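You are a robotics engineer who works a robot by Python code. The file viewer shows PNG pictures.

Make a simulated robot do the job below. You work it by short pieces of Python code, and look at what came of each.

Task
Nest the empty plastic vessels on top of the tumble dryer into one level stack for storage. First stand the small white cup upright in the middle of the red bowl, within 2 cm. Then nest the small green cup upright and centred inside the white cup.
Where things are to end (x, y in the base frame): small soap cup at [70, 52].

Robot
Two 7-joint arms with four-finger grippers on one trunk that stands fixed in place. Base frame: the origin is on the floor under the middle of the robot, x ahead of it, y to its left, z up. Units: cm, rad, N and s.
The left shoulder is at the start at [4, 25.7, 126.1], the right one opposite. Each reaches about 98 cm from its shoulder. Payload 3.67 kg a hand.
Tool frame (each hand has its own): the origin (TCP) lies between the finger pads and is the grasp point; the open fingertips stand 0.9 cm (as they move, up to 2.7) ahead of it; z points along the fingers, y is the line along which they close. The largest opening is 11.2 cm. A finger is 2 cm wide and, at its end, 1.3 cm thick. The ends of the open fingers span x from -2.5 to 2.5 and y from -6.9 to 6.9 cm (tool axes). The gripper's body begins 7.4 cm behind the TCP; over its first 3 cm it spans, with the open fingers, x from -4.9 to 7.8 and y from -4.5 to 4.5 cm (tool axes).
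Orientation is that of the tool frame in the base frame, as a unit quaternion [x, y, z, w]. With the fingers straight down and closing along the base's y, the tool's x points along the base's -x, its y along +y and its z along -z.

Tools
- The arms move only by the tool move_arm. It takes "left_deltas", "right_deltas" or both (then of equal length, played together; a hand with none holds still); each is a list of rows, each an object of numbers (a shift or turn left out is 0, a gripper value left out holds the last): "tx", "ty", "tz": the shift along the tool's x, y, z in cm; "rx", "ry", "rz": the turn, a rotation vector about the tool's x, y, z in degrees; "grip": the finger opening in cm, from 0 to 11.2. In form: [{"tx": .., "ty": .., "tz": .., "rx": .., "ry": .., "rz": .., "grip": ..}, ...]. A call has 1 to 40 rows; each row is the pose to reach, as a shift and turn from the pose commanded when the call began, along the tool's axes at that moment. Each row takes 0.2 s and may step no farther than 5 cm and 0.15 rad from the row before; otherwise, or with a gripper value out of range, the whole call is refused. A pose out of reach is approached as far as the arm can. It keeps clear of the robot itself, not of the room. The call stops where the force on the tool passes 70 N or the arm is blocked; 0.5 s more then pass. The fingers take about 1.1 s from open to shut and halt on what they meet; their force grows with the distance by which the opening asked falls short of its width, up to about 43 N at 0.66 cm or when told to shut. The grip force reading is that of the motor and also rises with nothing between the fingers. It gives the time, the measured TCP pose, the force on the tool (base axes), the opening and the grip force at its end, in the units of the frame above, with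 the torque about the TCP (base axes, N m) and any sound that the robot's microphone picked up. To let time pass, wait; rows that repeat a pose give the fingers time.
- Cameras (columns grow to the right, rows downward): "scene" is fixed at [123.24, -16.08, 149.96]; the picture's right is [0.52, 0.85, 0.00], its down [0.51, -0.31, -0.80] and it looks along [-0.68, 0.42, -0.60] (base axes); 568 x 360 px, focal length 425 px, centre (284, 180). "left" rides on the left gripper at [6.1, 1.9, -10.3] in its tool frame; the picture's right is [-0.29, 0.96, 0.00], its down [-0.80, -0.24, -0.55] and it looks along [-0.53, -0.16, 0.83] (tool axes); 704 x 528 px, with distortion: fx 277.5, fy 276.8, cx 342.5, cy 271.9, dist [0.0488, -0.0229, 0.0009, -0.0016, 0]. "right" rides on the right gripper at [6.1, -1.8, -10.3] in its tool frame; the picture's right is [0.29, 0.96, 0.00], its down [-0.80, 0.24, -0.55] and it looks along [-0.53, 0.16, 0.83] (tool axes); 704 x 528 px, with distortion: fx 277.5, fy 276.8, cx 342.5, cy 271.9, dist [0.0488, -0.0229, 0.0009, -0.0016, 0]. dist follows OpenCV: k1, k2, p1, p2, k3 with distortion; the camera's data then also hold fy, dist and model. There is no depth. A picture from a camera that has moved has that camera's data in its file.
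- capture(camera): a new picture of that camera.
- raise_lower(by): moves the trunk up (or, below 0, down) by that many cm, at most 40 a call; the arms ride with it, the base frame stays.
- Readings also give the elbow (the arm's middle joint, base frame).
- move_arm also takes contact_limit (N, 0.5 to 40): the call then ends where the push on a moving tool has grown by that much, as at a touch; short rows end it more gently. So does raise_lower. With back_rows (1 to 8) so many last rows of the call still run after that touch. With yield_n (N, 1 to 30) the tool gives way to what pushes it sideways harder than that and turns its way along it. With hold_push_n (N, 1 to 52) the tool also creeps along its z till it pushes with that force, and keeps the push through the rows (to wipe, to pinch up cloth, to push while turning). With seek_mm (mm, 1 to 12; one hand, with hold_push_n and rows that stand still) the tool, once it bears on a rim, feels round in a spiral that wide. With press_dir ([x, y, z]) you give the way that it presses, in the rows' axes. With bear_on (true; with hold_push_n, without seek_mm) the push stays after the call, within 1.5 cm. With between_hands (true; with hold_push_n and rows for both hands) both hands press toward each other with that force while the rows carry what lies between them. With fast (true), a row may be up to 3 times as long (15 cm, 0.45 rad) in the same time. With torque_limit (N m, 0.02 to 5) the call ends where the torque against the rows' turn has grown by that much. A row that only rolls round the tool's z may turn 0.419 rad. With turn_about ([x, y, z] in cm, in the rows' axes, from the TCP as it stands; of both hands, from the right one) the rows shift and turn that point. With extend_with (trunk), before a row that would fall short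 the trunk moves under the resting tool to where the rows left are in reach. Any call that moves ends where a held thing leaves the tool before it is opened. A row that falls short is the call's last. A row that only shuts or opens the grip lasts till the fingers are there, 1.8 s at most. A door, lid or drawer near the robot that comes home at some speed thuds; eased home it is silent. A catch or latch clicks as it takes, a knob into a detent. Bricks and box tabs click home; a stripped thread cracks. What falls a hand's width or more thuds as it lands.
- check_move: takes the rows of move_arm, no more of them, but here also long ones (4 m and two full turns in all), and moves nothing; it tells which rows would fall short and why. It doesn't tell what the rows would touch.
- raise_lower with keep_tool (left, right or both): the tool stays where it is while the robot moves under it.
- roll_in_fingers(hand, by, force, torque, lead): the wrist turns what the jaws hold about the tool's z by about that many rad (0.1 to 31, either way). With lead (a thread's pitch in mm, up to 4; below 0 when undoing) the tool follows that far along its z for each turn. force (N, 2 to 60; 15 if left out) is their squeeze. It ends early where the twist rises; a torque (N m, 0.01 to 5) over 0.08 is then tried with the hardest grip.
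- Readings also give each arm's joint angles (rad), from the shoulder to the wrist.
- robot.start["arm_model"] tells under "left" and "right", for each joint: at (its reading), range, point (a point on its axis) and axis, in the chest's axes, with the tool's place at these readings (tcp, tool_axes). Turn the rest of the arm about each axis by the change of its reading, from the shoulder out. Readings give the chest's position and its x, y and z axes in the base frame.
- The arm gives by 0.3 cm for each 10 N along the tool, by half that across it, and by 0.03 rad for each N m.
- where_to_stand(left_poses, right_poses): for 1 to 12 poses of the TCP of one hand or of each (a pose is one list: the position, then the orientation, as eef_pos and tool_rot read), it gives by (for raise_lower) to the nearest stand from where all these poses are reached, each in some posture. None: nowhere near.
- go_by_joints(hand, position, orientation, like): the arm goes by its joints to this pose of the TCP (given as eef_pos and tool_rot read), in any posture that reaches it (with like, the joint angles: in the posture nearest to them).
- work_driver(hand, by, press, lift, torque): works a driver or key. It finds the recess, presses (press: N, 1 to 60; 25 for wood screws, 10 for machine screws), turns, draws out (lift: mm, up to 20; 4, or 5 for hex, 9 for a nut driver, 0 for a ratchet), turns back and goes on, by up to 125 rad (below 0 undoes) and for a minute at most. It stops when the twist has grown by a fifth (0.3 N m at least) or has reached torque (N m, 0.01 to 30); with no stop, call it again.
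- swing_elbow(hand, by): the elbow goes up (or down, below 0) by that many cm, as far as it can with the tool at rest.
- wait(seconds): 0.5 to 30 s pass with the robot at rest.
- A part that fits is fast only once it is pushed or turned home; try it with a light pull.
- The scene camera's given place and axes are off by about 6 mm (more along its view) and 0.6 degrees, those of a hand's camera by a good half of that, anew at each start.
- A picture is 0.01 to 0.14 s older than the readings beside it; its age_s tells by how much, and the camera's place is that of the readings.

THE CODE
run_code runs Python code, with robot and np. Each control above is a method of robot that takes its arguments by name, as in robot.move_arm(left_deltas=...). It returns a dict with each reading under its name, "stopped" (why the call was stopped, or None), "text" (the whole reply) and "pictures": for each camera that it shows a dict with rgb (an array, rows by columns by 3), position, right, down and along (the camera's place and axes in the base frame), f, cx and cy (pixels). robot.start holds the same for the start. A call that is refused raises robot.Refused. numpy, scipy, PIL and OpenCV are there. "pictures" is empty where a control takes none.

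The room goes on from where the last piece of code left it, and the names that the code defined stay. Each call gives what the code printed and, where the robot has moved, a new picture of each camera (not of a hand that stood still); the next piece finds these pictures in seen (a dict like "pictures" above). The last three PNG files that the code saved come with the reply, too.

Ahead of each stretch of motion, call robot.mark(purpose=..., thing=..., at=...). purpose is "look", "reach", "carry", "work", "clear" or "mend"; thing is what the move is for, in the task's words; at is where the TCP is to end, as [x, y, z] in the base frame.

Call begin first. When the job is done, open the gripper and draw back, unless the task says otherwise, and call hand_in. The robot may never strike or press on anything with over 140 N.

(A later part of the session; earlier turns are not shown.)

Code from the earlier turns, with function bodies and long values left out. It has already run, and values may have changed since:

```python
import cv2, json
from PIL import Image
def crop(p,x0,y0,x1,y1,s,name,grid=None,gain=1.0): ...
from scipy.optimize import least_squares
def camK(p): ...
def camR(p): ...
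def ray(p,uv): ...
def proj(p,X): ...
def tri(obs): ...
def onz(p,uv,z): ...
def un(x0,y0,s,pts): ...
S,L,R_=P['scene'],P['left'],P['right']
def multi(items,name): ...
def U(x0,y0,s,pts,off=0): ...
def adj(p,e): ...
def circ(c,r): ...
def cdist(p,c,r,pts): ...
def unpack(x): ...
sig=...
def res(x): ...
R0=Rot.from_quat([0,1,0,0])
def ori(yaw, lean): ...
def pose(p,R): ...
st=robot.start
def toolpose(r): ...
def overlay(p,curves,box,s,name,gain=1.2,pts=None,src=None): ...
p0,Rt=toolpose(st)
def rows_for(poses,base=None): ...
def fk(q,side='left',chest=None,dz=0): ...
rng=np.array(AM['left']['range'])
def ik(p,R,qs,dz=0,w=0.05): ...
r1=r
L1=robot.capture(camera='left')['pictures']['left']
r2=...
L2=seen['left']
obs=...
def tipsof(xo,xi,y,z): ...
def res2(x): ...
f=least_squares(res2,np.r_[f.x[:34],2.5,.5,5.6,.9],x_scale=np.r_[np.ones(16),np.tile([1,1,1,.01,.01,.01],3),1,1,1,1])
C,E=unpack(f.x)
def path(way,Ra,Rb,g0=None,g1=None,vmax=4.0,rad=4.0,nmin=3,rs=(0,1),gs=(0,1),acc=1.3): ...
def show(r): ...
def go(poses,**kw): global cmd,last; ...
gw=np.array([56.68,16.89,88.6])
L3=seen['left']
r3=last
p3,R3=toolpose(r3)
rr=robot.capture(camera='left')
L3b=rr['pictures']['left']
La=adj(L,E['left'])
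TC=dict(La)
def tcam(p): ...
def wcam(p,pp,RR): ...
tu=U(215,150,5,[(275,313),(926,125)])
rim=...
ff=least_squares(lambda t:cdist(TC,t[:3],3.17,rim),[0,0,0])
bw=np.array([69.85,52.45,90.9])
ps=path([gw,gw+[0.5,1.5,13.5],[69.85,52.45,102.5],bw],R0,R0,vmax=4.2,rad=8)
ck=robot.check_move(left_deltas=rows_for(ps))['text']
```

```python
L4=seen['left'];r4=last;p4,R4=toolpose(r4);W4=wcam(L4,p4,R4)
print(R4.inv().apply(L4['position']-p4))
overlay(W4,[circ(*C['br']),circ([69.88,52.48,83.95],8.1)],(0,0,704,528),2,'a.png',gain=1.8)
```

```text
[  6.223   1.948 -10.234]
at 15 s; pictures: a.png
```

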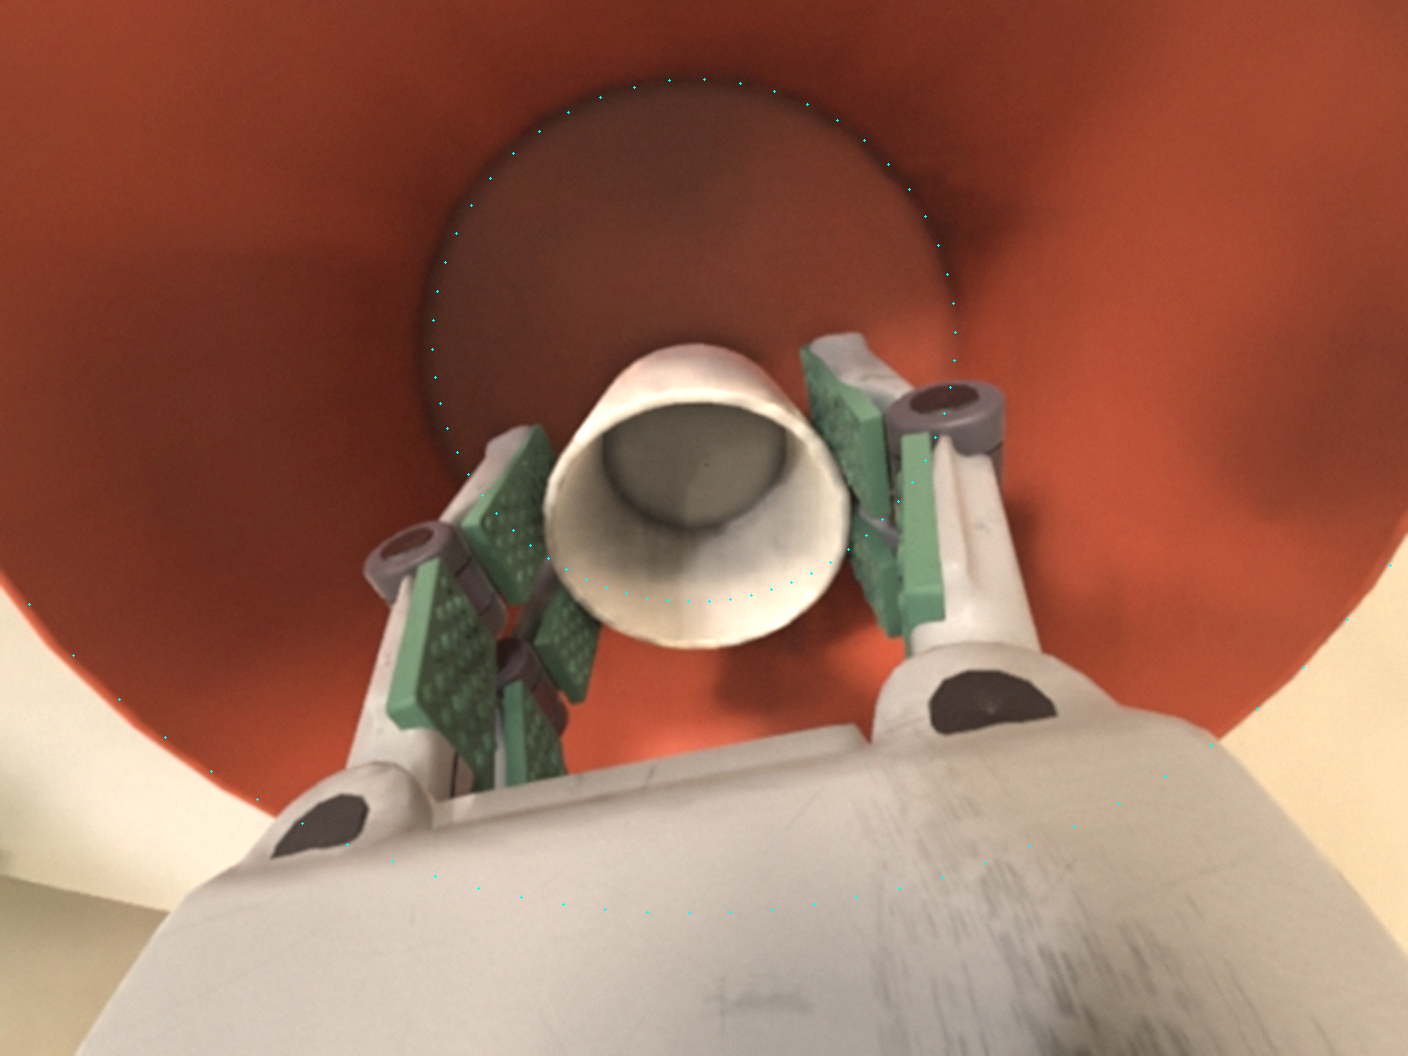

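```python
robot.mark(purpose='carry',thing='small white cup',at=[69.85,52.4,88.7])
ps=[(np.array([69.85,52.42,z]),R0,None) for z in (90.4,89.9,89.45,89.15,88.95,88.8,88.65,88.5)]
r=go(ps,contact_limit=2.5)
```

```text
{'stopped': "stopped in row 8 (left hand): the force on the tool changed by as much as was asked; the commanded pose now lies on the row's line, as far along as the tool got", 'clock': 16.7, 'left_eef_pos': [69.93, 52.38, 89.0], 'left_tool_rot': [0.001, 1.0, 0.001, 0.003], 'left_wrist_force': [0.0, -0.1, 0.4], 'left_torque': [-0.04, -0.01, 0.01], 'left_opening': 6.37, 'left_grip_force': 5.7, 'left_joint angles': [1.405, 0.855, -1.379, 0.895, 1.442, -1.545, 0.028], 'left_elbow': [28.88, 50.07, 112.57], 'chest position': [0.65, 0.23, 116.25]}
["left joints allow a turn about the tool's z of: [2.967, -2.967]", "stopped in row 8 (left hand): the force on the tool changed by as much as was asked; the commanded pose now lies on the row's line, as far along as the tool got"]
at 17 s; pictures: scene, left
```

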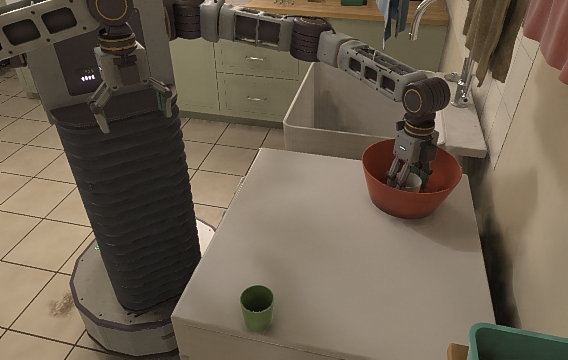

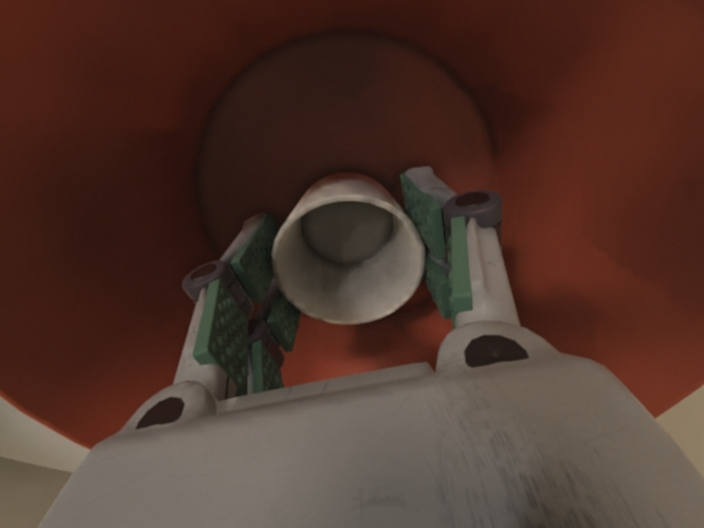

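```python
r5=last;L5=seen['left']
G=np.array([82.07,4.10,89.72])
for lean in (14,16,18,20,22,24,26):
    R=ori(-15,lean);z=R.as_matrix()[:,2];p=G-1.6*z
    t=robot.check_move(left_deltas=rows_for([([69.5,52,100],R0,None),([72,30,101],ori(-8,10),None),(p-5*z,R,None),(p,R,None),(p+[-0.5,0.3,6],R,None)]))['text']
    def rr_(q):
        P_,Q=fk(q,chest=r5);return np.r_[P_[-1]-p,30*(Q*R.inv()).as_rotvec(),0.03*(q-np.array([1.45,0,-1.4,.6,1.45,-1.3,.3]))]
    ff=least_squares(rr_,[1.45,0,-1.4,.6,1.45,-1.3,.3],bounds=(rng[:,0],rng[:,1]))
    print(lean,p,t,ff.x,np.linalg.norm(ff.fun[:6]))
```

```text
14 [81.696  4.2   91.272] every row is in reach [ 1.503 -0.104 -1.455  0.315  1.393 -1.302  0.162] 0.0001653620405583156
16 [81.644  4.214 91.258] every row is in reach [ 1.491 -0.009 -1.466  0.496  1.371 -1.279  0.251] 2.2164714656291613e-05
18 [81.592  4.228 91.242] every row is in reach [ 1.483  0.05  -1.472  0.607  1.349 -1.251  0.308] 8.34887225970114e-06
20 [81.541  4.242 91.224] every row is in reach [ 1.475  0.096 -1.476  0.693  1.325 -1.222  0.354] 2.3301940152030976e-05
22 [81.491  4.255 91.203] every row is in reach [ 1.468  0.135 -1.48   0.766  1.299 -1.193  0.395] 3.336587220879163e-05
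24 [81.441  4.268 91.182] every row is in reach [ 1.461  0.169 -1.482  0.83   1.271 -1.164  0.433] 4.09641127062951e-05
26 [81.393  4.282 91.158] every row is in reach [ 1.453  0.2   -1.484  0.888  1.241 -1.136  0.469] 4.718240806880616e-05
at 17 s; pictures: scene
```

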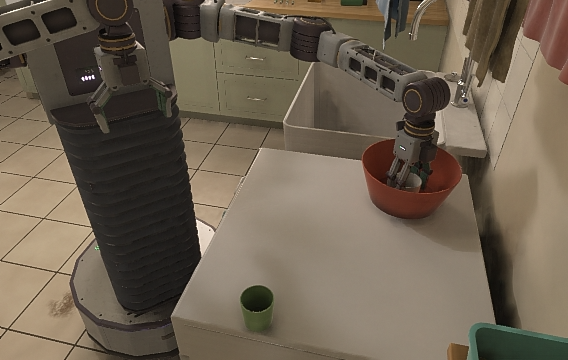

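```python
cmd=[np.array([69.85,52.42,88.95]),R0]
robot.mark(purpose='clear',thing='small white cup',at=[69.85,52.42,88.95])
r6=go([(cmd[0],R0,8.0)])
L6=robot.capture(camera='left')['pictures']['left']
RG=ori(-15,17);zg=RG.as_matrix()[:,2]
pg=G-1.6*zg
pre=pg-4.5*zg
robot.mark(purpose='reach',thing='small green cup',at=[float(a) for a in pg])
ps=path([cmd[0],[69.6,52.0,101.5],pg-10*zg+[0,1,0],pre],R0,RG,vmax=4.4,rad=7,rs=(0.12,0.92))
print(len(ps),[ (round(float(np.linalg.norm(p[0][:2]-bw[:2])),1),round(float(p[0][2]-2.2),1)) for p in ps])
ck=robot.check_move(left_deltas=rows_for(ps))['text'];print(ck)
if 'every row' in ck and r6['left_opening']>7.6: r=go(ps)
p6,R6=toolpose(r6)
overlay(wcam(L6,p6,R6),[circ([69.95,52.38,89.2],3.17)],(215,150,475,360),4,'a.png',gain=1.5)
```

```text
{'stopped': None, 'clock': 17.9, 'left_eef_pos': [69.98, 52.33, 89.04], 'left_tool_rot': [0.001, 1.0, 0.0, 0.002], 'left_wrist_force': [1.4, 0.2, 0.4], 'left_torque': [0.02, 0.02, 0.05], 'left_opening': 8.0, 'left_grip_force': 0.1, 'left_joint angles': [1.407, 0.853, -1.377, 0.888, 1.442, -1.546, 0.026], 'left_elbow': [29.08, 50.43, 112.65], 'chest position': [0.65, 0.23, 116.25]}
["left joints allow a turn about the tool's z of: [2.967, -2.967]"]
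17 [(0.1, 87.7), (0.1, 89.9), (0.3, 93.4), (1.9, 97.3), (5.8, 99.1), (10.2, 99.2), (14.6, 99.1), (19.0, 99.0), (23.4, 99.0), (27.8, 98.9), (32.1, 98.8), (36.5, 98.8), (40.9, 98.7), (45.2, 97.8), (47.8, 95.9), (48.8, 94.1), (49.0, 93.4)]
every row is in reach
{'stopped': None, 'clock': 22.4, 'left_eef_pos': [80.35, 4.66, 95.43], 'left_tool_rot': [0.128, 0.981, -0.018, 0.146], 'left_wrist_force': [0.2, 0.0, -0.2], 'left_torque': [-0.02, 0.0, 0.01], 'left_opening': 8.0, 'left_grip_force': 0.1, 'left_joint angles': [1.504, 0.127, -1.379, 0.764, 1.279, -1.368, 0.368], 'left_elbow': [39.03, 27.0, 114.58], 'chest position': [0.61, 0.07, 116.15]}
["left joints allow a turn about the tool's z of: [3.316, -2.618]"]
at 22 s; pictures: scene, left, a.png
```

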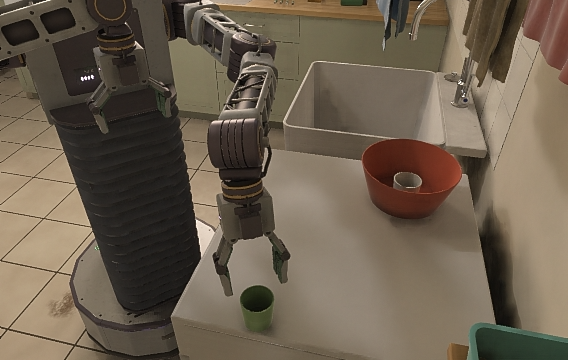

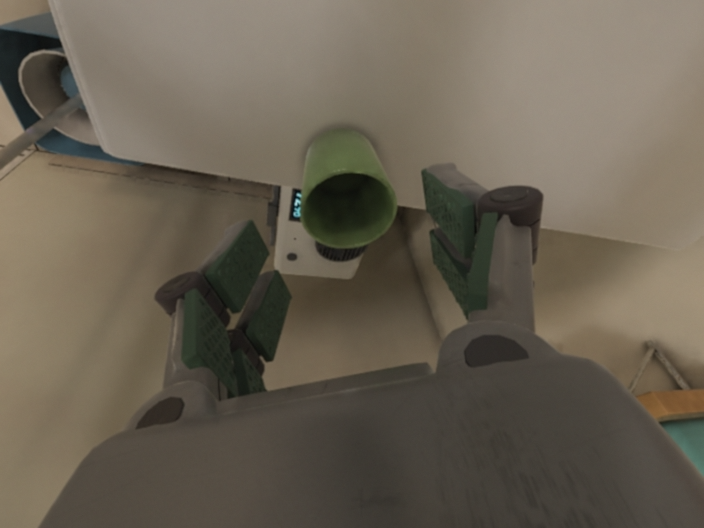

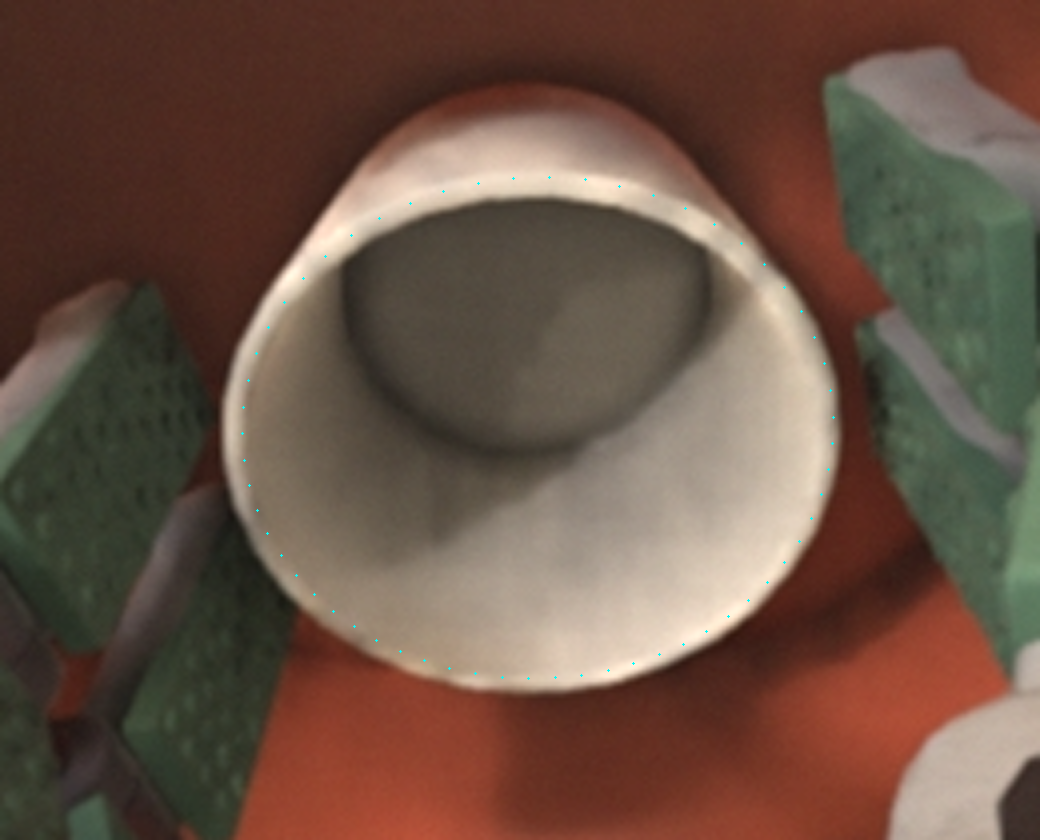

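```python
r7=last;L7=seen['left'];S7=seen['scene'];p7,R7=toolpose(r7)
def best(p,r):
    pp,RR=toolpose(r); pc=p['position']-RR.apply([6.12,1.85,-10.27]); return (pp+pc)/2,RR
print(R7.inv().apply(L7['position']-p7),best(L7,r7)[0],pre)
W7=wcam(L7,*best(L7,r7))
overlay(W7,[circ(*C['gr']),circ(*C['gb'])],(280,115,420,255),8,'a.png',gain=2.0)
overlay(adj(S7,E['scene']),[circ(*C['gr']),circ(*C['gb'])],(200,235,310,345),9,'b.png',gain=1.5,pts=p7+R7.apply(tipsof(2.47,.51,4.0,2.0)))
```

```text
[  6.118   1.909 -10.197] [80.369  4.686 95.396] [80.347  4.562 95.553]
at 22 s; pictures: a.png, b.png
```

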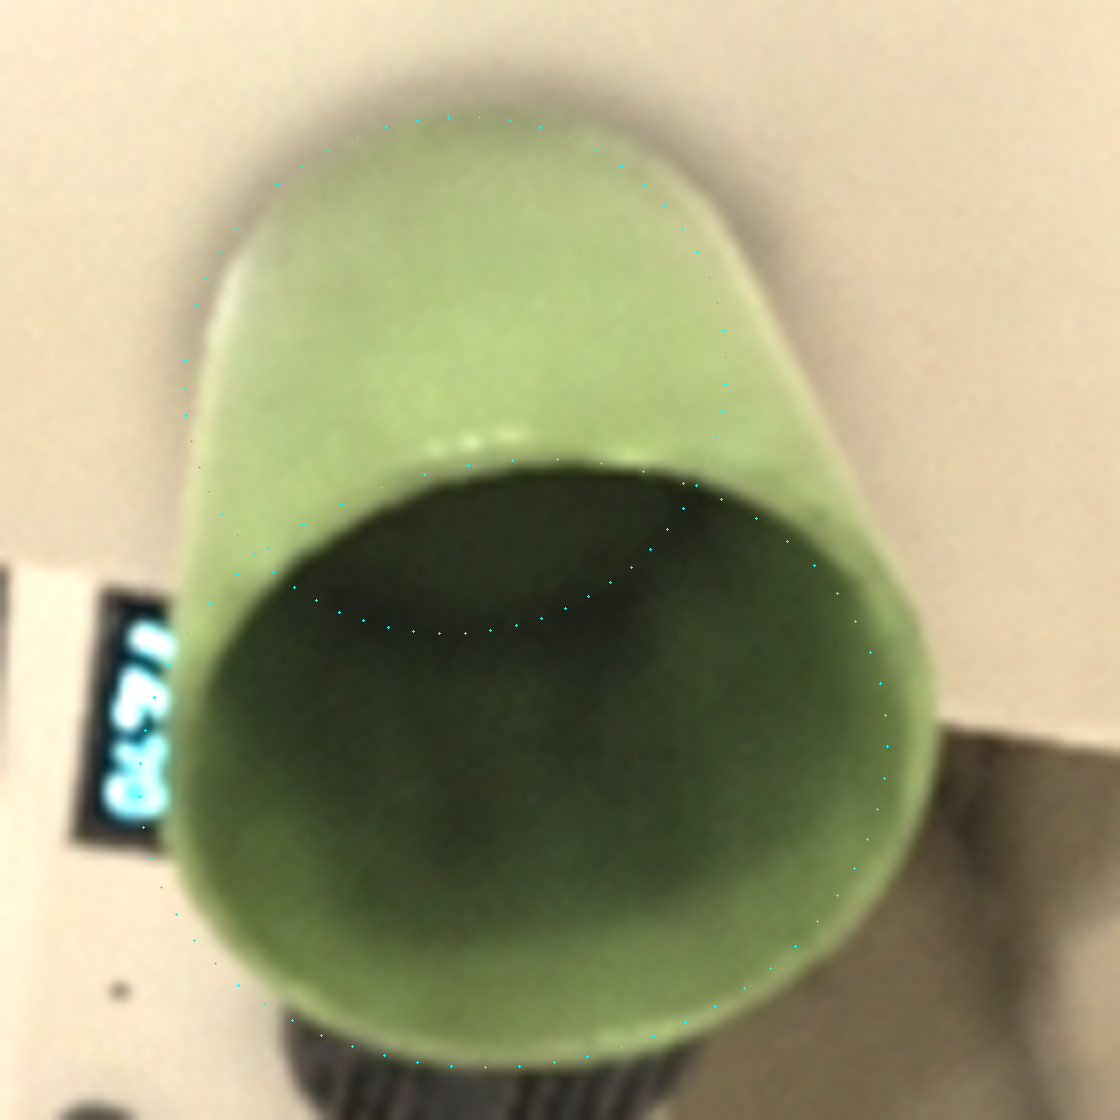

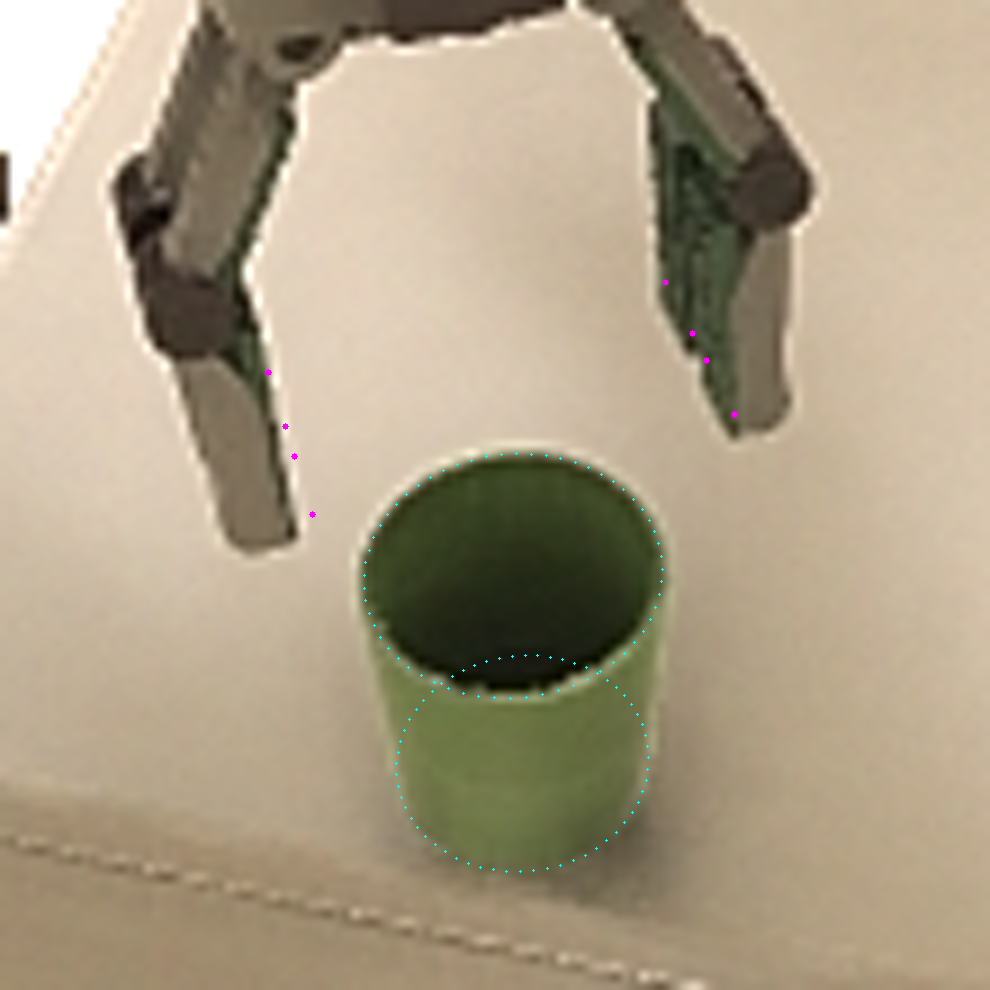

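```python
g7=U(280,115,8,[(172,800),(185,690),(240,595),(330,520),(440,468),(560,450),(680,465),(790,515),(870,585),(915,660),(924,740),(900,840),(830,935),(740,1000),(630,1042),(510,1058),(400,1043),(300,1002),(220,935),(182,870)])
gb7=U(280,115,8,[(222,290),(260,220),(330,152),(420,112),(490,103),(580,118),(660,160),(715,220)])
tu8=U(215,150,4,[(152,287),(213,425),(824,85),(846,245),(856,325)])
ff=least_squares(lambda t:(proj(TC,tipsof(2.47,.51,*t)[[0,1,4,5,6]])-tu8).ravel(),[4,2]);print('tips at 8',ff.x,ff.fun);t8=ff.x
stip=U(200,235,9,[(299,537),(733,437),(660,298),(688,352)])
Wm={id(L):(0,wcam(L,*best(L,st))),id(L1):(1,wcam(L1,*best(L1,r1))),id(L2):(2,wcam(L2,*best(L2,r2))),id(L7):(3,W7)}
obs3=obs+[('left',L7,'gr',g7),('left',L7,'gb',gb7)]
pb7,_=best(L7,r7)
def res3(x):
    C,E=unpack(x);r=[];N=x[34:].reshape(-1,6)
    for cn,p,k,pts in obs3:
        if cn=='left':
            i,w=Wm[id(p)];q=adj(adj(w,E['left']),N[i])
        else:q=adj(p,E[cn])
        r.append(cdist(q,*C[k],pts)/(0.5 if k[1]=='r' else 1.0))
    r+= [E['scene']/sig['scene'],E['right']/sig['right'],E['left']/[.04,.04,.08,.002,.002,.003],(N/[.05,.05,.05,.002,.002,.002]).ravel()]
    r.append((proj(adj(S,E['scene']),pb7+R7.apply(tipsof(2.47,.51,*t8)[[3,7,4,5]]))-stip).ravel()/0.7)
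    return np.concatenate(r)
xx=np.r_[f.x[:34],np.zeros(24)];xx[22:28]=0
f3=least_squares(res3,xx,x_scale=np.r_[np.ones(16),np.tile([1,1,1,.01,.01,.01],7)])
C3,E3=unpack(f3.x);print(f3.x[:16]);print(E3);print(f3.x[34:].reshape(-1,6));print(f3.cost,len(f3.fun),f3.fun[-8:])
print(np.sqrt(np.diag(np.linalg.inv(f3.jac.T@f3.jac)))[:16])
for rad in (2.84,2.88,2.92):
    ff=least_squares(lambda t:cdist(W7,t[:3],rad,g7),G);print(rad,ff.x,ff.cost)
```

```text
tips at 8 [3.991 1.982] [-1.269 -0.876  1.435 -1.014  0.195 -0.505  0.268  1.333  0.361  0.45 ]
[84.017 56.674 16.994  4.963  3.146  2.776 81.938  4.367  5.989  2.842  2.517 69.588 52.415  9.957 11.302  8.349]
{'scene': array([-0.064,  0.294, -0.625,  0.001, -0.008,  0.005]), 'left': array([-0.004, -0.006, -0.025,  0.001,  0.   ,  0.005]), 'right': array([ 0.122,  0.256, -0.006,  0.001,  0.001, -0.003])}
[[-0.017 -0.008  0.011 -0.001  0.001  0.002]
 [ 0.031 -0.016 -0.009 -0.001 -0.001 -0.   ]
 [-0.007  0.008  0.005  0.001  0.     0.   ]
 [-0.013  0.008 -0.017  0.001  0.     0.   ]]
54.025587302120954 256 [ 0.69  -0.381 -0.62  -0.376  0.132  0.324 -0.172 -0.084]
[0.138 0.065 0.058 0.127 0.013 0.079 0.061 0.054 0.122 0.015 0.053 0.111 0.097 0.149 0.042 0.131]
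2.84 [81.975  4.406 89.954] 1.6032869822241196
2.88 [82.116  4.348 89.764] 1.603286982224061
2.92 [82.256  4.29  89.574] 1.6032869822241271
at 22 s; pictures: none, as the robot has not moved
```

```python
G=np.array([81.96,4.39,89.95]);pg=G-1.6*zg
cmd=[pb7+[0,-0.03,0.04],RG]
robot.mark(purpose='reach',thing='small green cup',at=[float(a) for a in pg])
ps=path([cmd[0],pg],RG,RG,8.0,7.4,vmax=1.8)
r8=go(ps+[(pg,RG,5.45)])
L8=robot.capture(camera='left')['pictures']['left'];print(pg,best(L8,r8)[0])
pb8,R8=best(L8,r8)
overlay(wcam(L8,pb8,R8),[circ(G,2.84),circ([G[0],G[1],84],2.52)],(235,150,465,350),5,'a.png',gain=1.9,pts=pb8+R8.apply(tipsof(2.47,.51,2.87,2.43)))
```

```text
{'stopped': None, 'clock': 24.3, 'left_eef_pos': [81.6, 4.46, 91.59], 'left_tool_rot': [0.129, 0.98, -0.021, 0.149], 'left_wrist_force': [-0.5, 0.6, 2.6], 'left_torque': [0.0, -0.03, 0.02], 'left_opening': 5.76, 'left_grip_force': 15.8, 'left_joint angles': [1.461, 0.063, -1.374, 0.637, 1.262, -1.3, 0.309], 'left_elbow': [39.09, 24.6, 113.15], 'chest position': [0.59, 0.06, 116.15]}
["left joints allow a turn about the tool's z of: [3.316, -2.618]"]
[81.508  4.511 91.48 ] [81.625  4.483 91.561]
at 24 s; pictures: scene, left, a.png
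```

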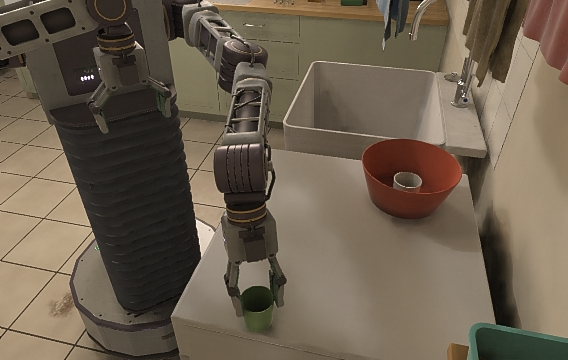

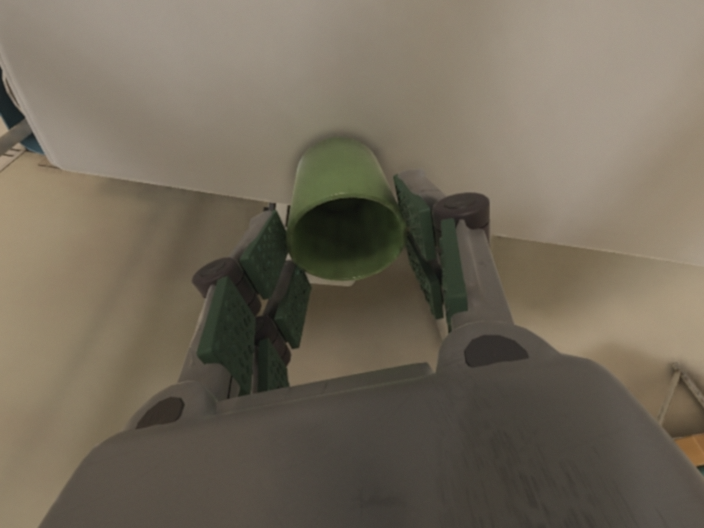

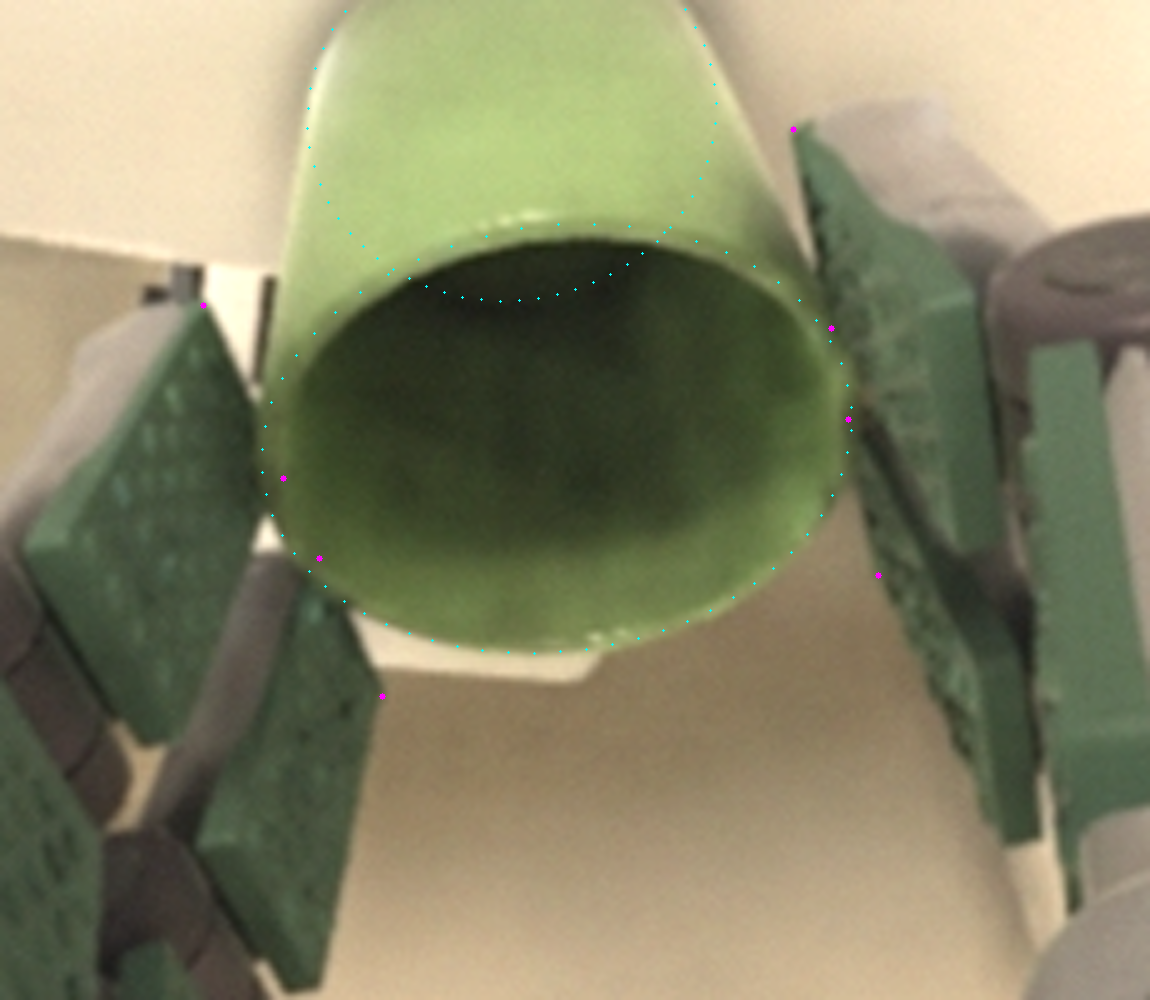

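```python
off=R8.inv().apply(G-pb8);print(off)
RB=ori(15,17)
Wc=np.array([69.93,52.32,89.35])
hov=Wc+[0,0,7.5]-RB.apply(off)
cmd=[pb8.copy(),RG]
robot.mark(purpose='carry',thing='small green cup',at=[float(a) for a in hov-[0,0,6.1]])
ps=path([cmd[0],cmd[0]+[-1.5,1.5,12.5],[hov[0],hov[1],104.6],hov],RG,RB,vmax=4.0,rad=7,rs=(0.1,0.9),acc=1.1)
print(len(ps),[ (round(float(np.linalg.norm(p[0][:2]-bw[:2])),1),round(float(p[0][2]-7.6),1)) for p in ps])
ck=robot.check_move(left_deltas=rows_for(ps))['text'];print(ck)
if 'every row' in ck: r9=go(ps)
```

```text
[0.147 0.002 1.641]
19 [(49.3, 84.7), (49.0, 86.5), (48.6, 89.4), (47.4, 93.1), (44.6, 95.7), (40.8, 96.5), (36.9, 96.6), (32.9, 96.6), (29.0, 96.7), (25.1, 96.7), (21.2, 96.8), (17.2, 96.8), (13.3, 96.9), (9.4, 96.9), (5.5, 96.8), (1.9, 95.5), (0.5, 93.2), (0.3, 91.5), (0.3, 90.9)]
every row is in reach
{'stopped': None, 'clock': 29.2, 'left_eef_pos': [69.66, 52.2, 98.69], 'left_tool_rot': [-0.13, 0.98, 0.021, 0.15], 'left_wrist_force': [0.0, 0.5, -1.0], 'left_torque': [0.01, 0.01, 0.0], 'left_opening': 5.76, 'left_grip_force': 15.3, 'left_joint angles': [1.442, 1.079, -1.286, 1.304, 1.325, -1.445, 0.473], 'left_elbow': [23.6, 54.99, 114.85], 'chest position': [0.56, 0.16, 116.38]}
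["left joints allow a turn about the tool's z of: [3.316, -2.443]"]
at 29 s; pictures: scene, left
```

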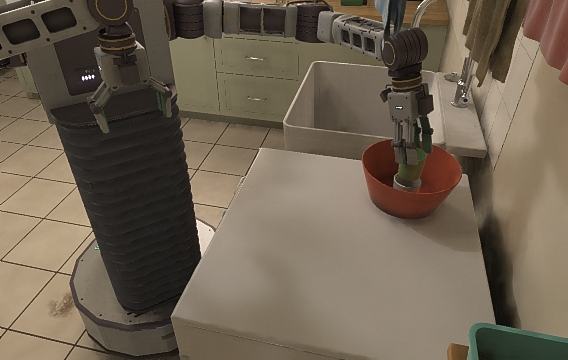

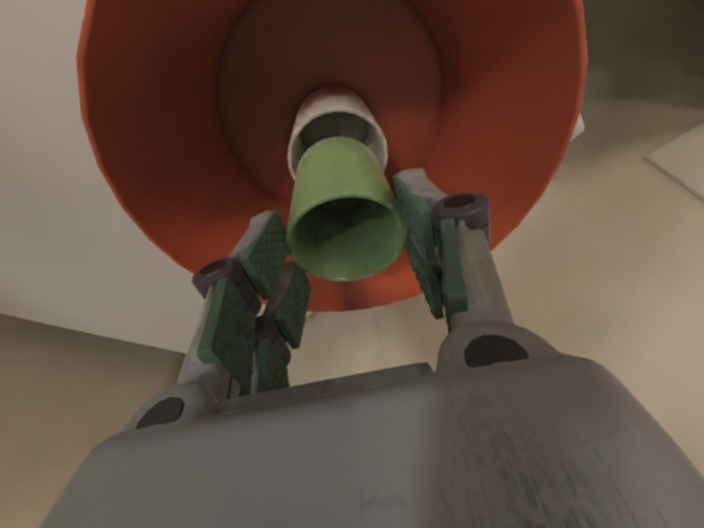

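```python
L9=seen['left'];S9=seen['scene'];pb9,R9=best(L9,r9);W9=wcam(L9,pb9,R9);print(hov,pb9)
G9=pb9+R9.apply(off);print(G9)
overlay(W9,[circ(G9,2.84),circ(G9-[0,0,5.97],2.52),circ(Wc,3.146)],(265,75,425,290),6,'a.png',gain=1.7)
overlay(adj(S9,E3['scene']),[circ(G9,2.84),circ(G9-[0,0,5.97],2.52),circ(Wc,3.146)],(370,125,450,205),12,'b.png',gain=1.6)
```

```text
[69.603 52.231 98.462] [69.647 52.184 98.675]
[69.984 52.28  97.065]
at 29 s; pictures: a.png, b.png
```

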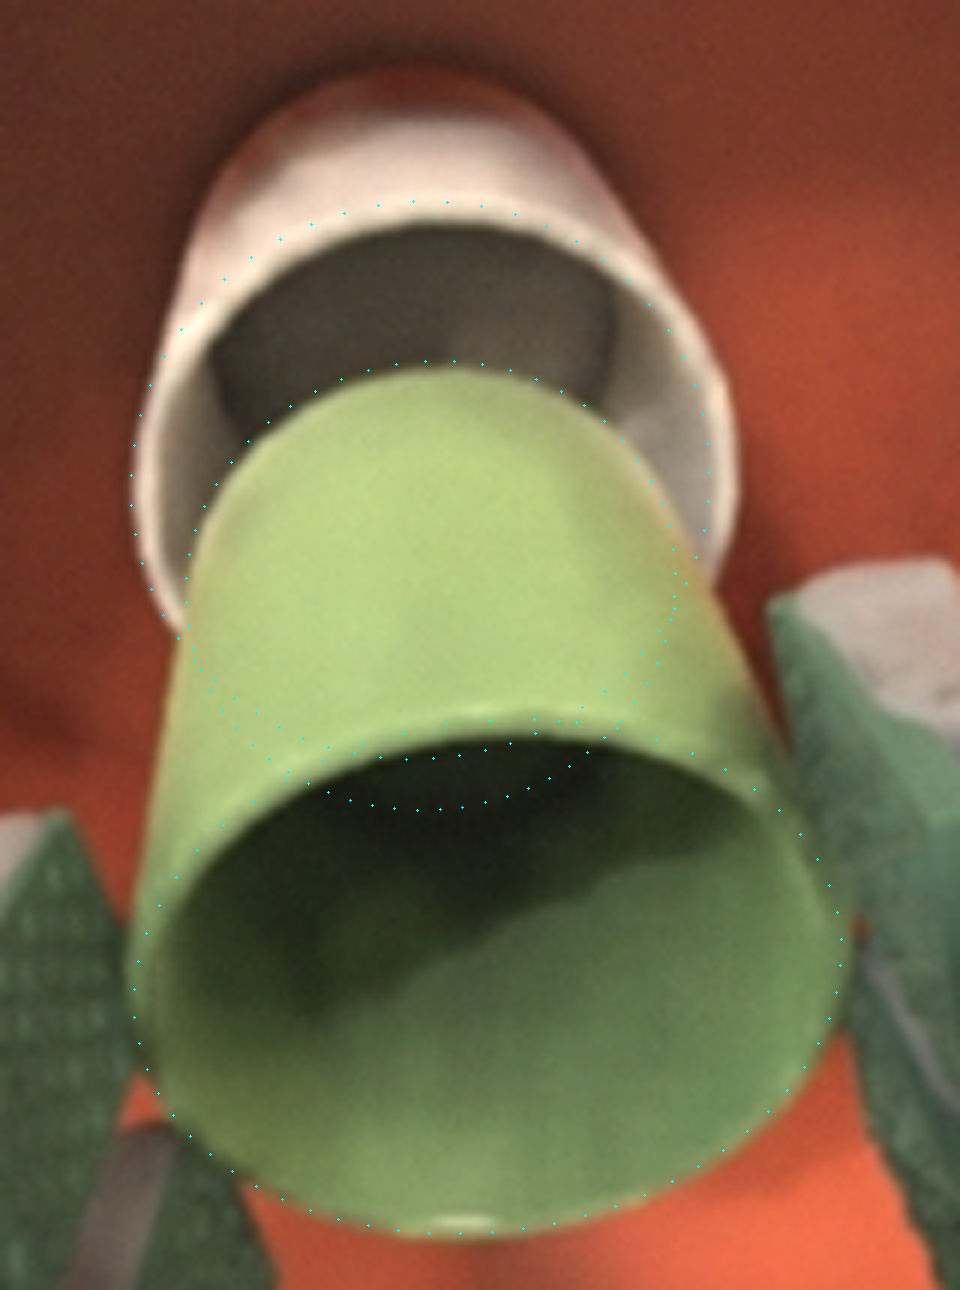

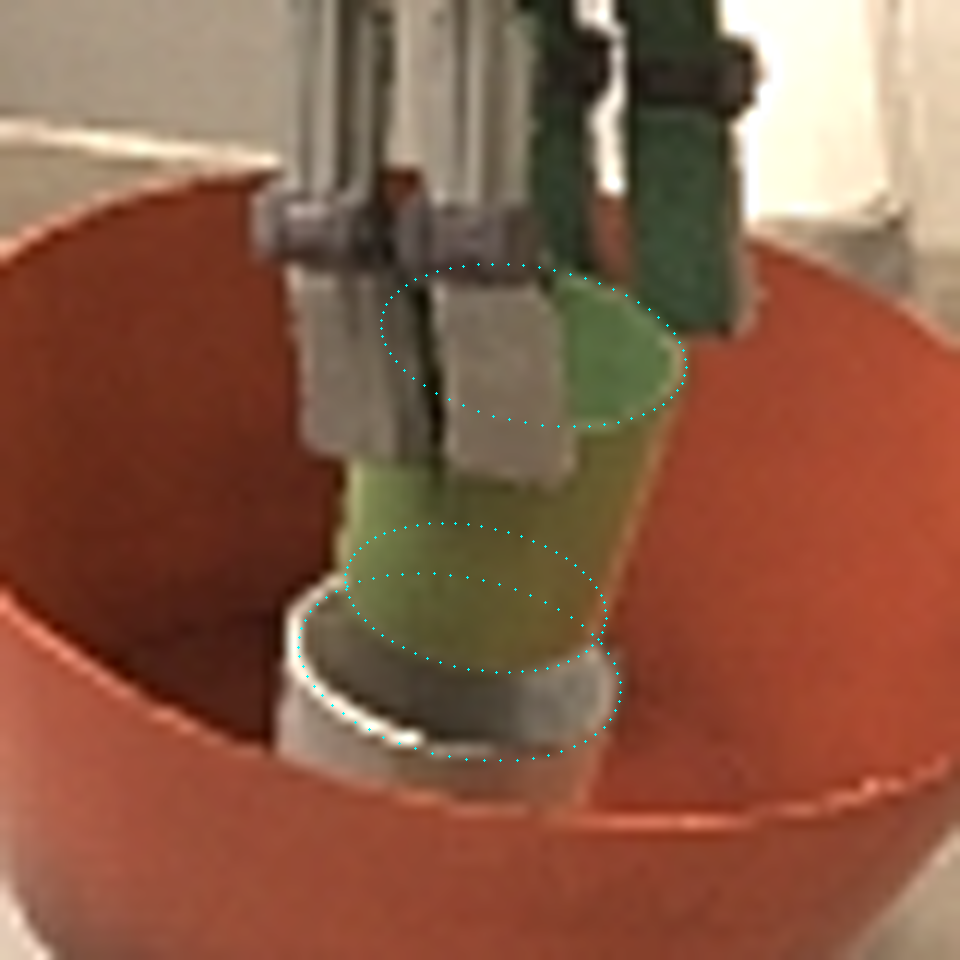

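```python
w9=U(265,75,6,[(170,610),(150,555),(143,480),(155,400),(200,325),(260,260),(340,222),(440,208),(540,222),(620,268),(685,335),(718,390),(727,470),(718,550)])
for rad in (3.13,3.146,3.17):
    ff=least_squares(lambda t:cdist(W9,t[:3],rad,w9),Wc);print(rad,ff.x,ff.cost)
ff=least_squares(lambda t:cdist(W9,[t[0],t[1],89.35],t[2],w9),[70,52.3,3.1]);print(ff.x,ff.cost);Wn=ff.x[:2]
g9=U(265,75,6,[(140,990),(165,900),(240,812),(340,755),(480,720),(620,728),(730,770),(800,835),(835,930),(820,1040),(745,1130),(620,1200),(465,1226),(340,1213),(220,1155),(160,1080)])
ff=least_squares(lambda t:cdist(W9,t[:3],2.84,g9),G9);print(ff.x,ff.cost)
b9=U(265,75,6,[(205,520),(255,442),(340,388),(440,366),(530,382),(610,425),(660,490)])
ff=least_squares(lambda t:cdist(W9,[t[0],t[1],G9[2]-5.97],2.52,b9),G9[:2]);print(ff.x,ff.cost)
```

```text
3.13 [69.818 52.448 89.719] 1.3097378305617984
3.146 [69.866 52.454 89.632] 1.3097378305616258
3.17 [69.938 52.462 89.502] 1.3097378305616416
[70.023 52.472  3.198] 1.3097378305616774
[70.066 52.309 96.944] 0.4700334885248104
[70.03  52.328] 0.18982811440952874
at 29 s; pictures: none, as the robot has not moved
```

```python
c0=cmd[0].copy()
robot.mark(purpose='carry',thing='small green cup',at=[69.6,52.3,92.3])
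ps=[]
for d in (0.5,1.0,1.5,2.0,2.5,3.0,3.5,4.0,4.5,5.0,5.4,5.7,5.95,6.15,6.3,6.45,6.6,6.75,6.9):
    k=min(1,d/1.0)
    ps.append((c0+[-0.06*k,0.13*k,-d],RB,None))
r10=go(ps,contact_limit=2.5)
```

```text
{'stopped': "stopped in row 11 (left hand): the force on the tool changed by as much as was asked; the commanded pose now lies on the row's line, as far along as the tool got", 'clock': 32.1, 'left_eef_pos': [69.59, 52.22, 93.8], 'left_tool_rot': [-0.13, 0.98, 0.021, 0.15], 'left_wrist_force': [-0.3, -0.3, -1.4], 'left_torque': [0.0, 0.04, 0.0], 'left_opening': 5.76, 'left_grip_force': 15.6, 'left_joint angles': [1.395, 1.089, -1.335, 1.309, 1.328, -1.356, 0.485], 'left_elbow': [22.88, 55.1, 113.58], 'chest position': [0.57, 0.17, 116.15]}
["left joints allow a turn about the tool's z of: [3.491, -2.443]", "stopped in row 11 (left hand): the force on the tool changed by as much as was asked; the commanded pose now lies on the row's line, as far along as the tool got"]
at 32 s; pictures: scene, left
```

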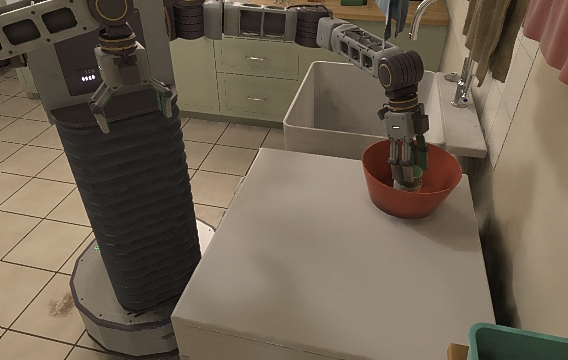

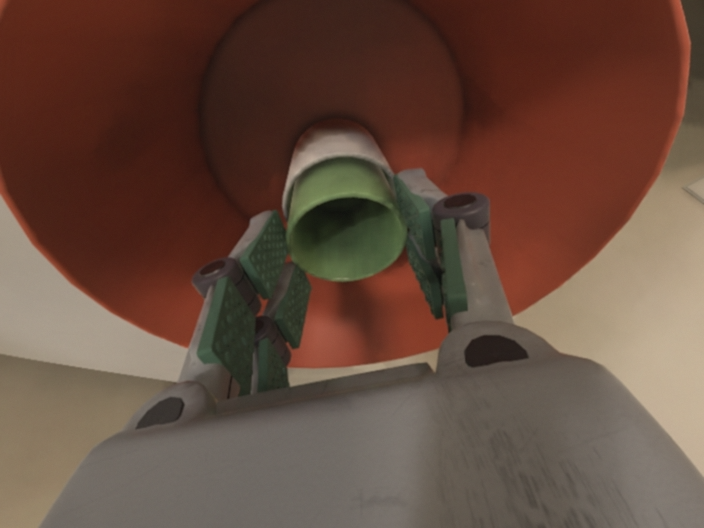

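```python
L10=seen['left'];S10=seen['scene'];pb10,R10=best(L10,r10);W10=wcam(L10,pb10,R10)
G10=pb10+R10.apply(off);print(pb10,G10)
Wd=np.array([69.97,52.46,89.42])
overlay(W10,[circ(G10,2.84),circ(Wd,3.16),circ(Wd-[0,0,5],2.77)],(265,105,425,290),7,'a.png',gain=1.7)
overlay(adj(S10,E3['scene']),[circ(G10,2.84),circ(Wd,3.146)],(370,135,450,215),12,'b.png',gain=1.6)
```

```text
[69.607 52.224 93.845] [69.944 52.32  92.235]
at 32 s; pictures: a.png, b.png
```

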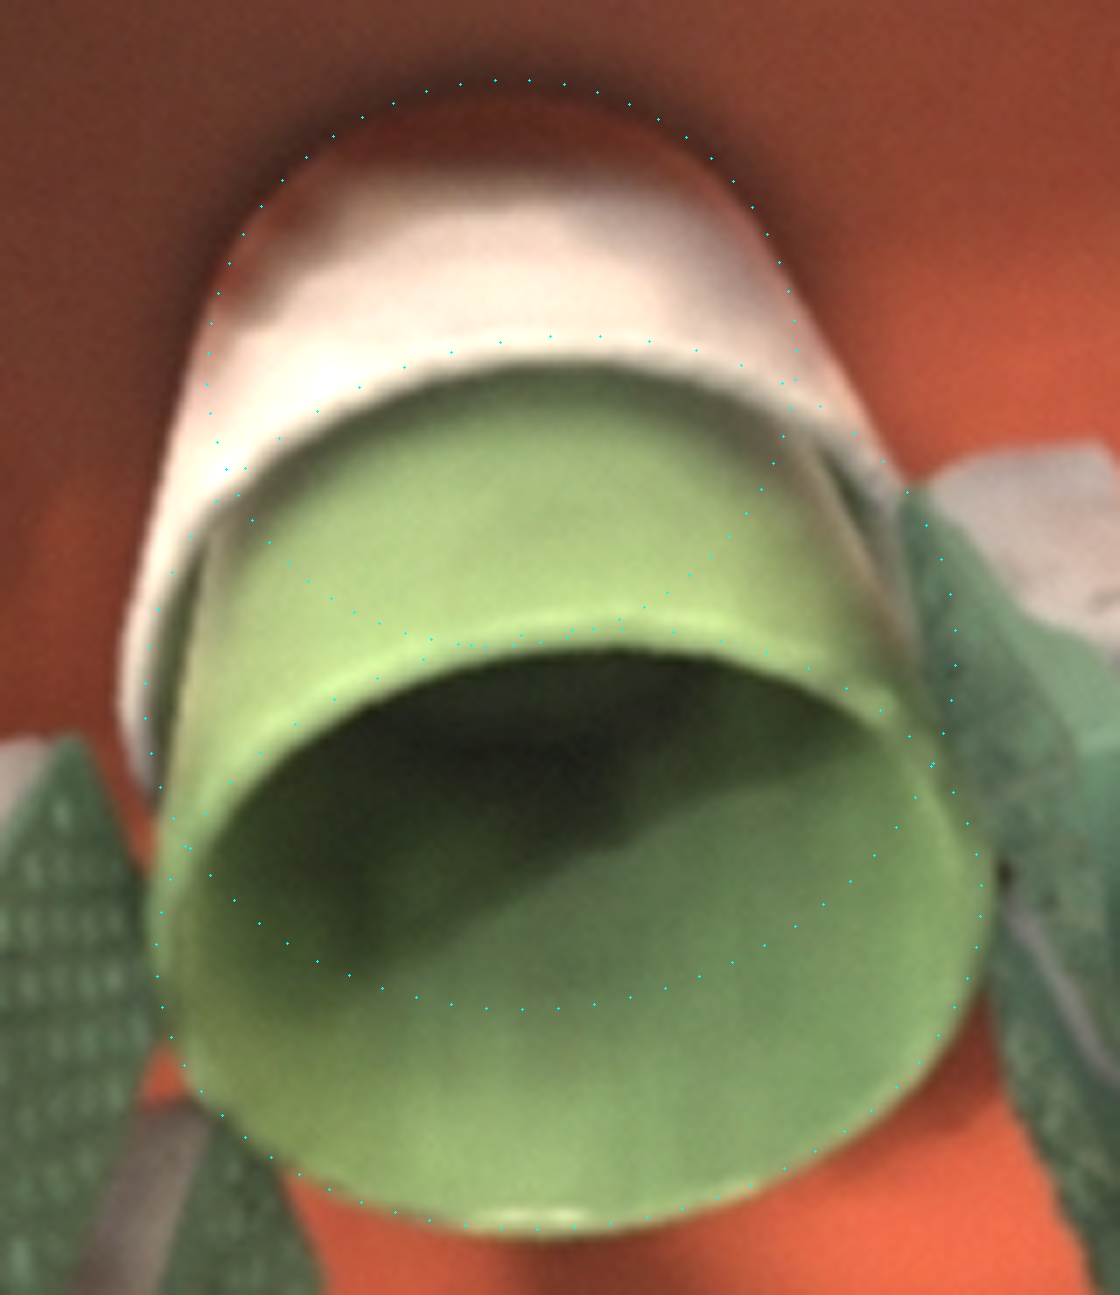

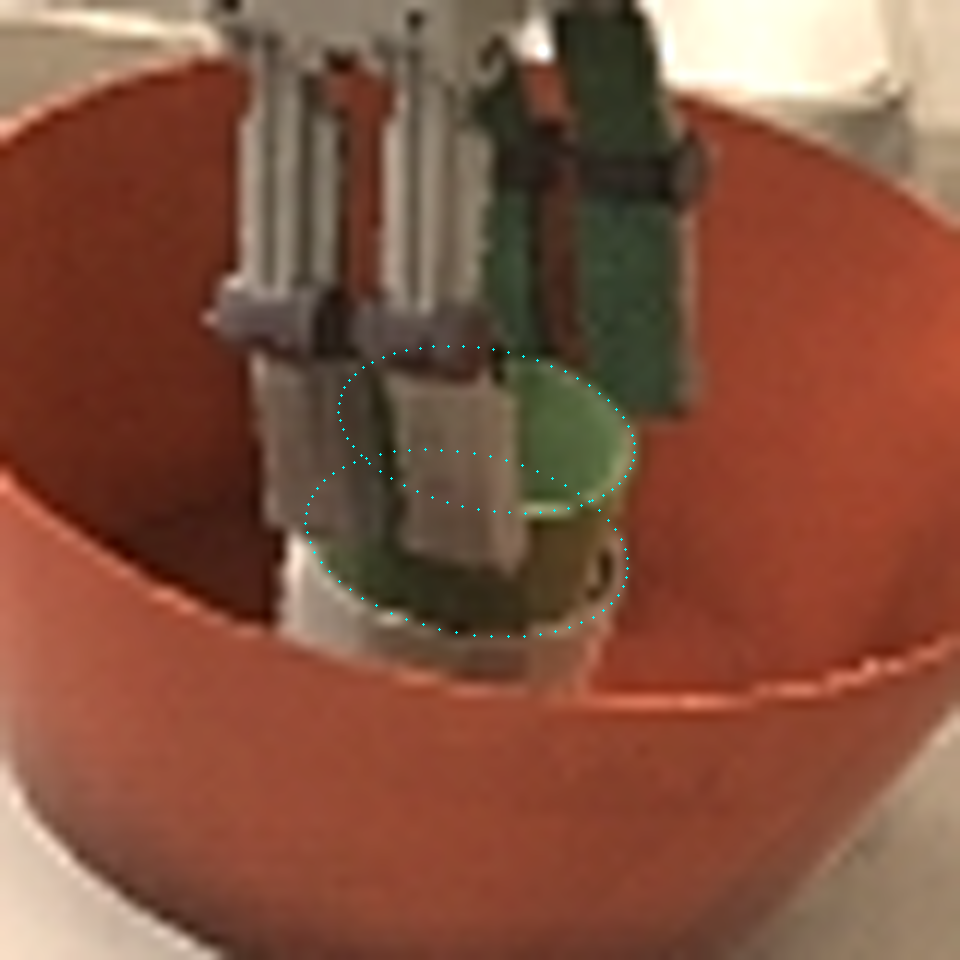

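```python
W6=wcam(L6,*best(L6,r6))
rim6=U(215,150,4,[(235,430),(255,345),(320,262),(420,205),(535,186),(640,200),(740,250),(805,330),(829,430),(812,525),(750,608),(660,662),(540,686),(430,668),(335,620),(262,540)])
ff=least_squares(lambda t:cdist(W6,t[:3],3.15,rim6),Wc);print('rim',ff.x,ff.cost);c6=ff.x
fl=U(215,150,4,[(345,290),(360,360),(400,412),(460,443),(530,453),(600,437),(660,397),(700,340),(710,290)])
ff=least_squares(lambda t:cdist(W6,[c6[0],c6[1],t[0]],t[1],fl),[85,2.6]);print('floor',ff.x,ff.cost)
bs=U(215,150,4,[(375,155),(440,103),(530,82),(610,98),(675,145)])
ff=least_squares(lambda t:cdist(W6,[c6[0],c6[1],t[0]],t[1],bs),[85,2.6]);print('base',ff.x,ff.cost)
inn=U(215,150,4,[(243,430),(265,350),(340,262),(430,213),(535,197),(640,214),(720,254)])
ff=least_squares(lambda t:cdist(W6,c6,t[0],inn),[3]);print('inner',ff.x,ff.cost)
w10=U(265,105,7,[(135,740),(130,680),(160,580),(230,480),(340,400),(450,360),(560,345),(680,360),(790,405),(880,480)])
ff=least_squares(lambda t:cdist(W10,t[:3],3.15,w10),Wc);print('now',ff.x,ff.cost)
ff=least_squares(lambda t:cdist(W10,[t[0],t[1],89.4],3.16,w10),Wc[:2]);print('now',ff.x,ff.cost)
a=np.hstack([cv2.resize(np.clip(s['rgb'][160:205,385:430]*1.6,0,255).astype(np.uint8),None,fx=12,fy=12,interpolation=cv2.INTER_CUBIC) for s in (S7,S9,S10)]);Image.fromarray(a).save('a.png')
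```

```text
rim [69.9   52.358 89.3  ] 1.642413176935912
floor [84.851  2.565] 0.8088146135764415
base [84.18   2.778] 0.2428831791522814
inner [3.041] 1.160945353555039
now [69.952 52.36  89.561] 0.09107113321527073
now [70.041 52.36 ] 0.274538731781223
at 32 s; pictures: a.png
```

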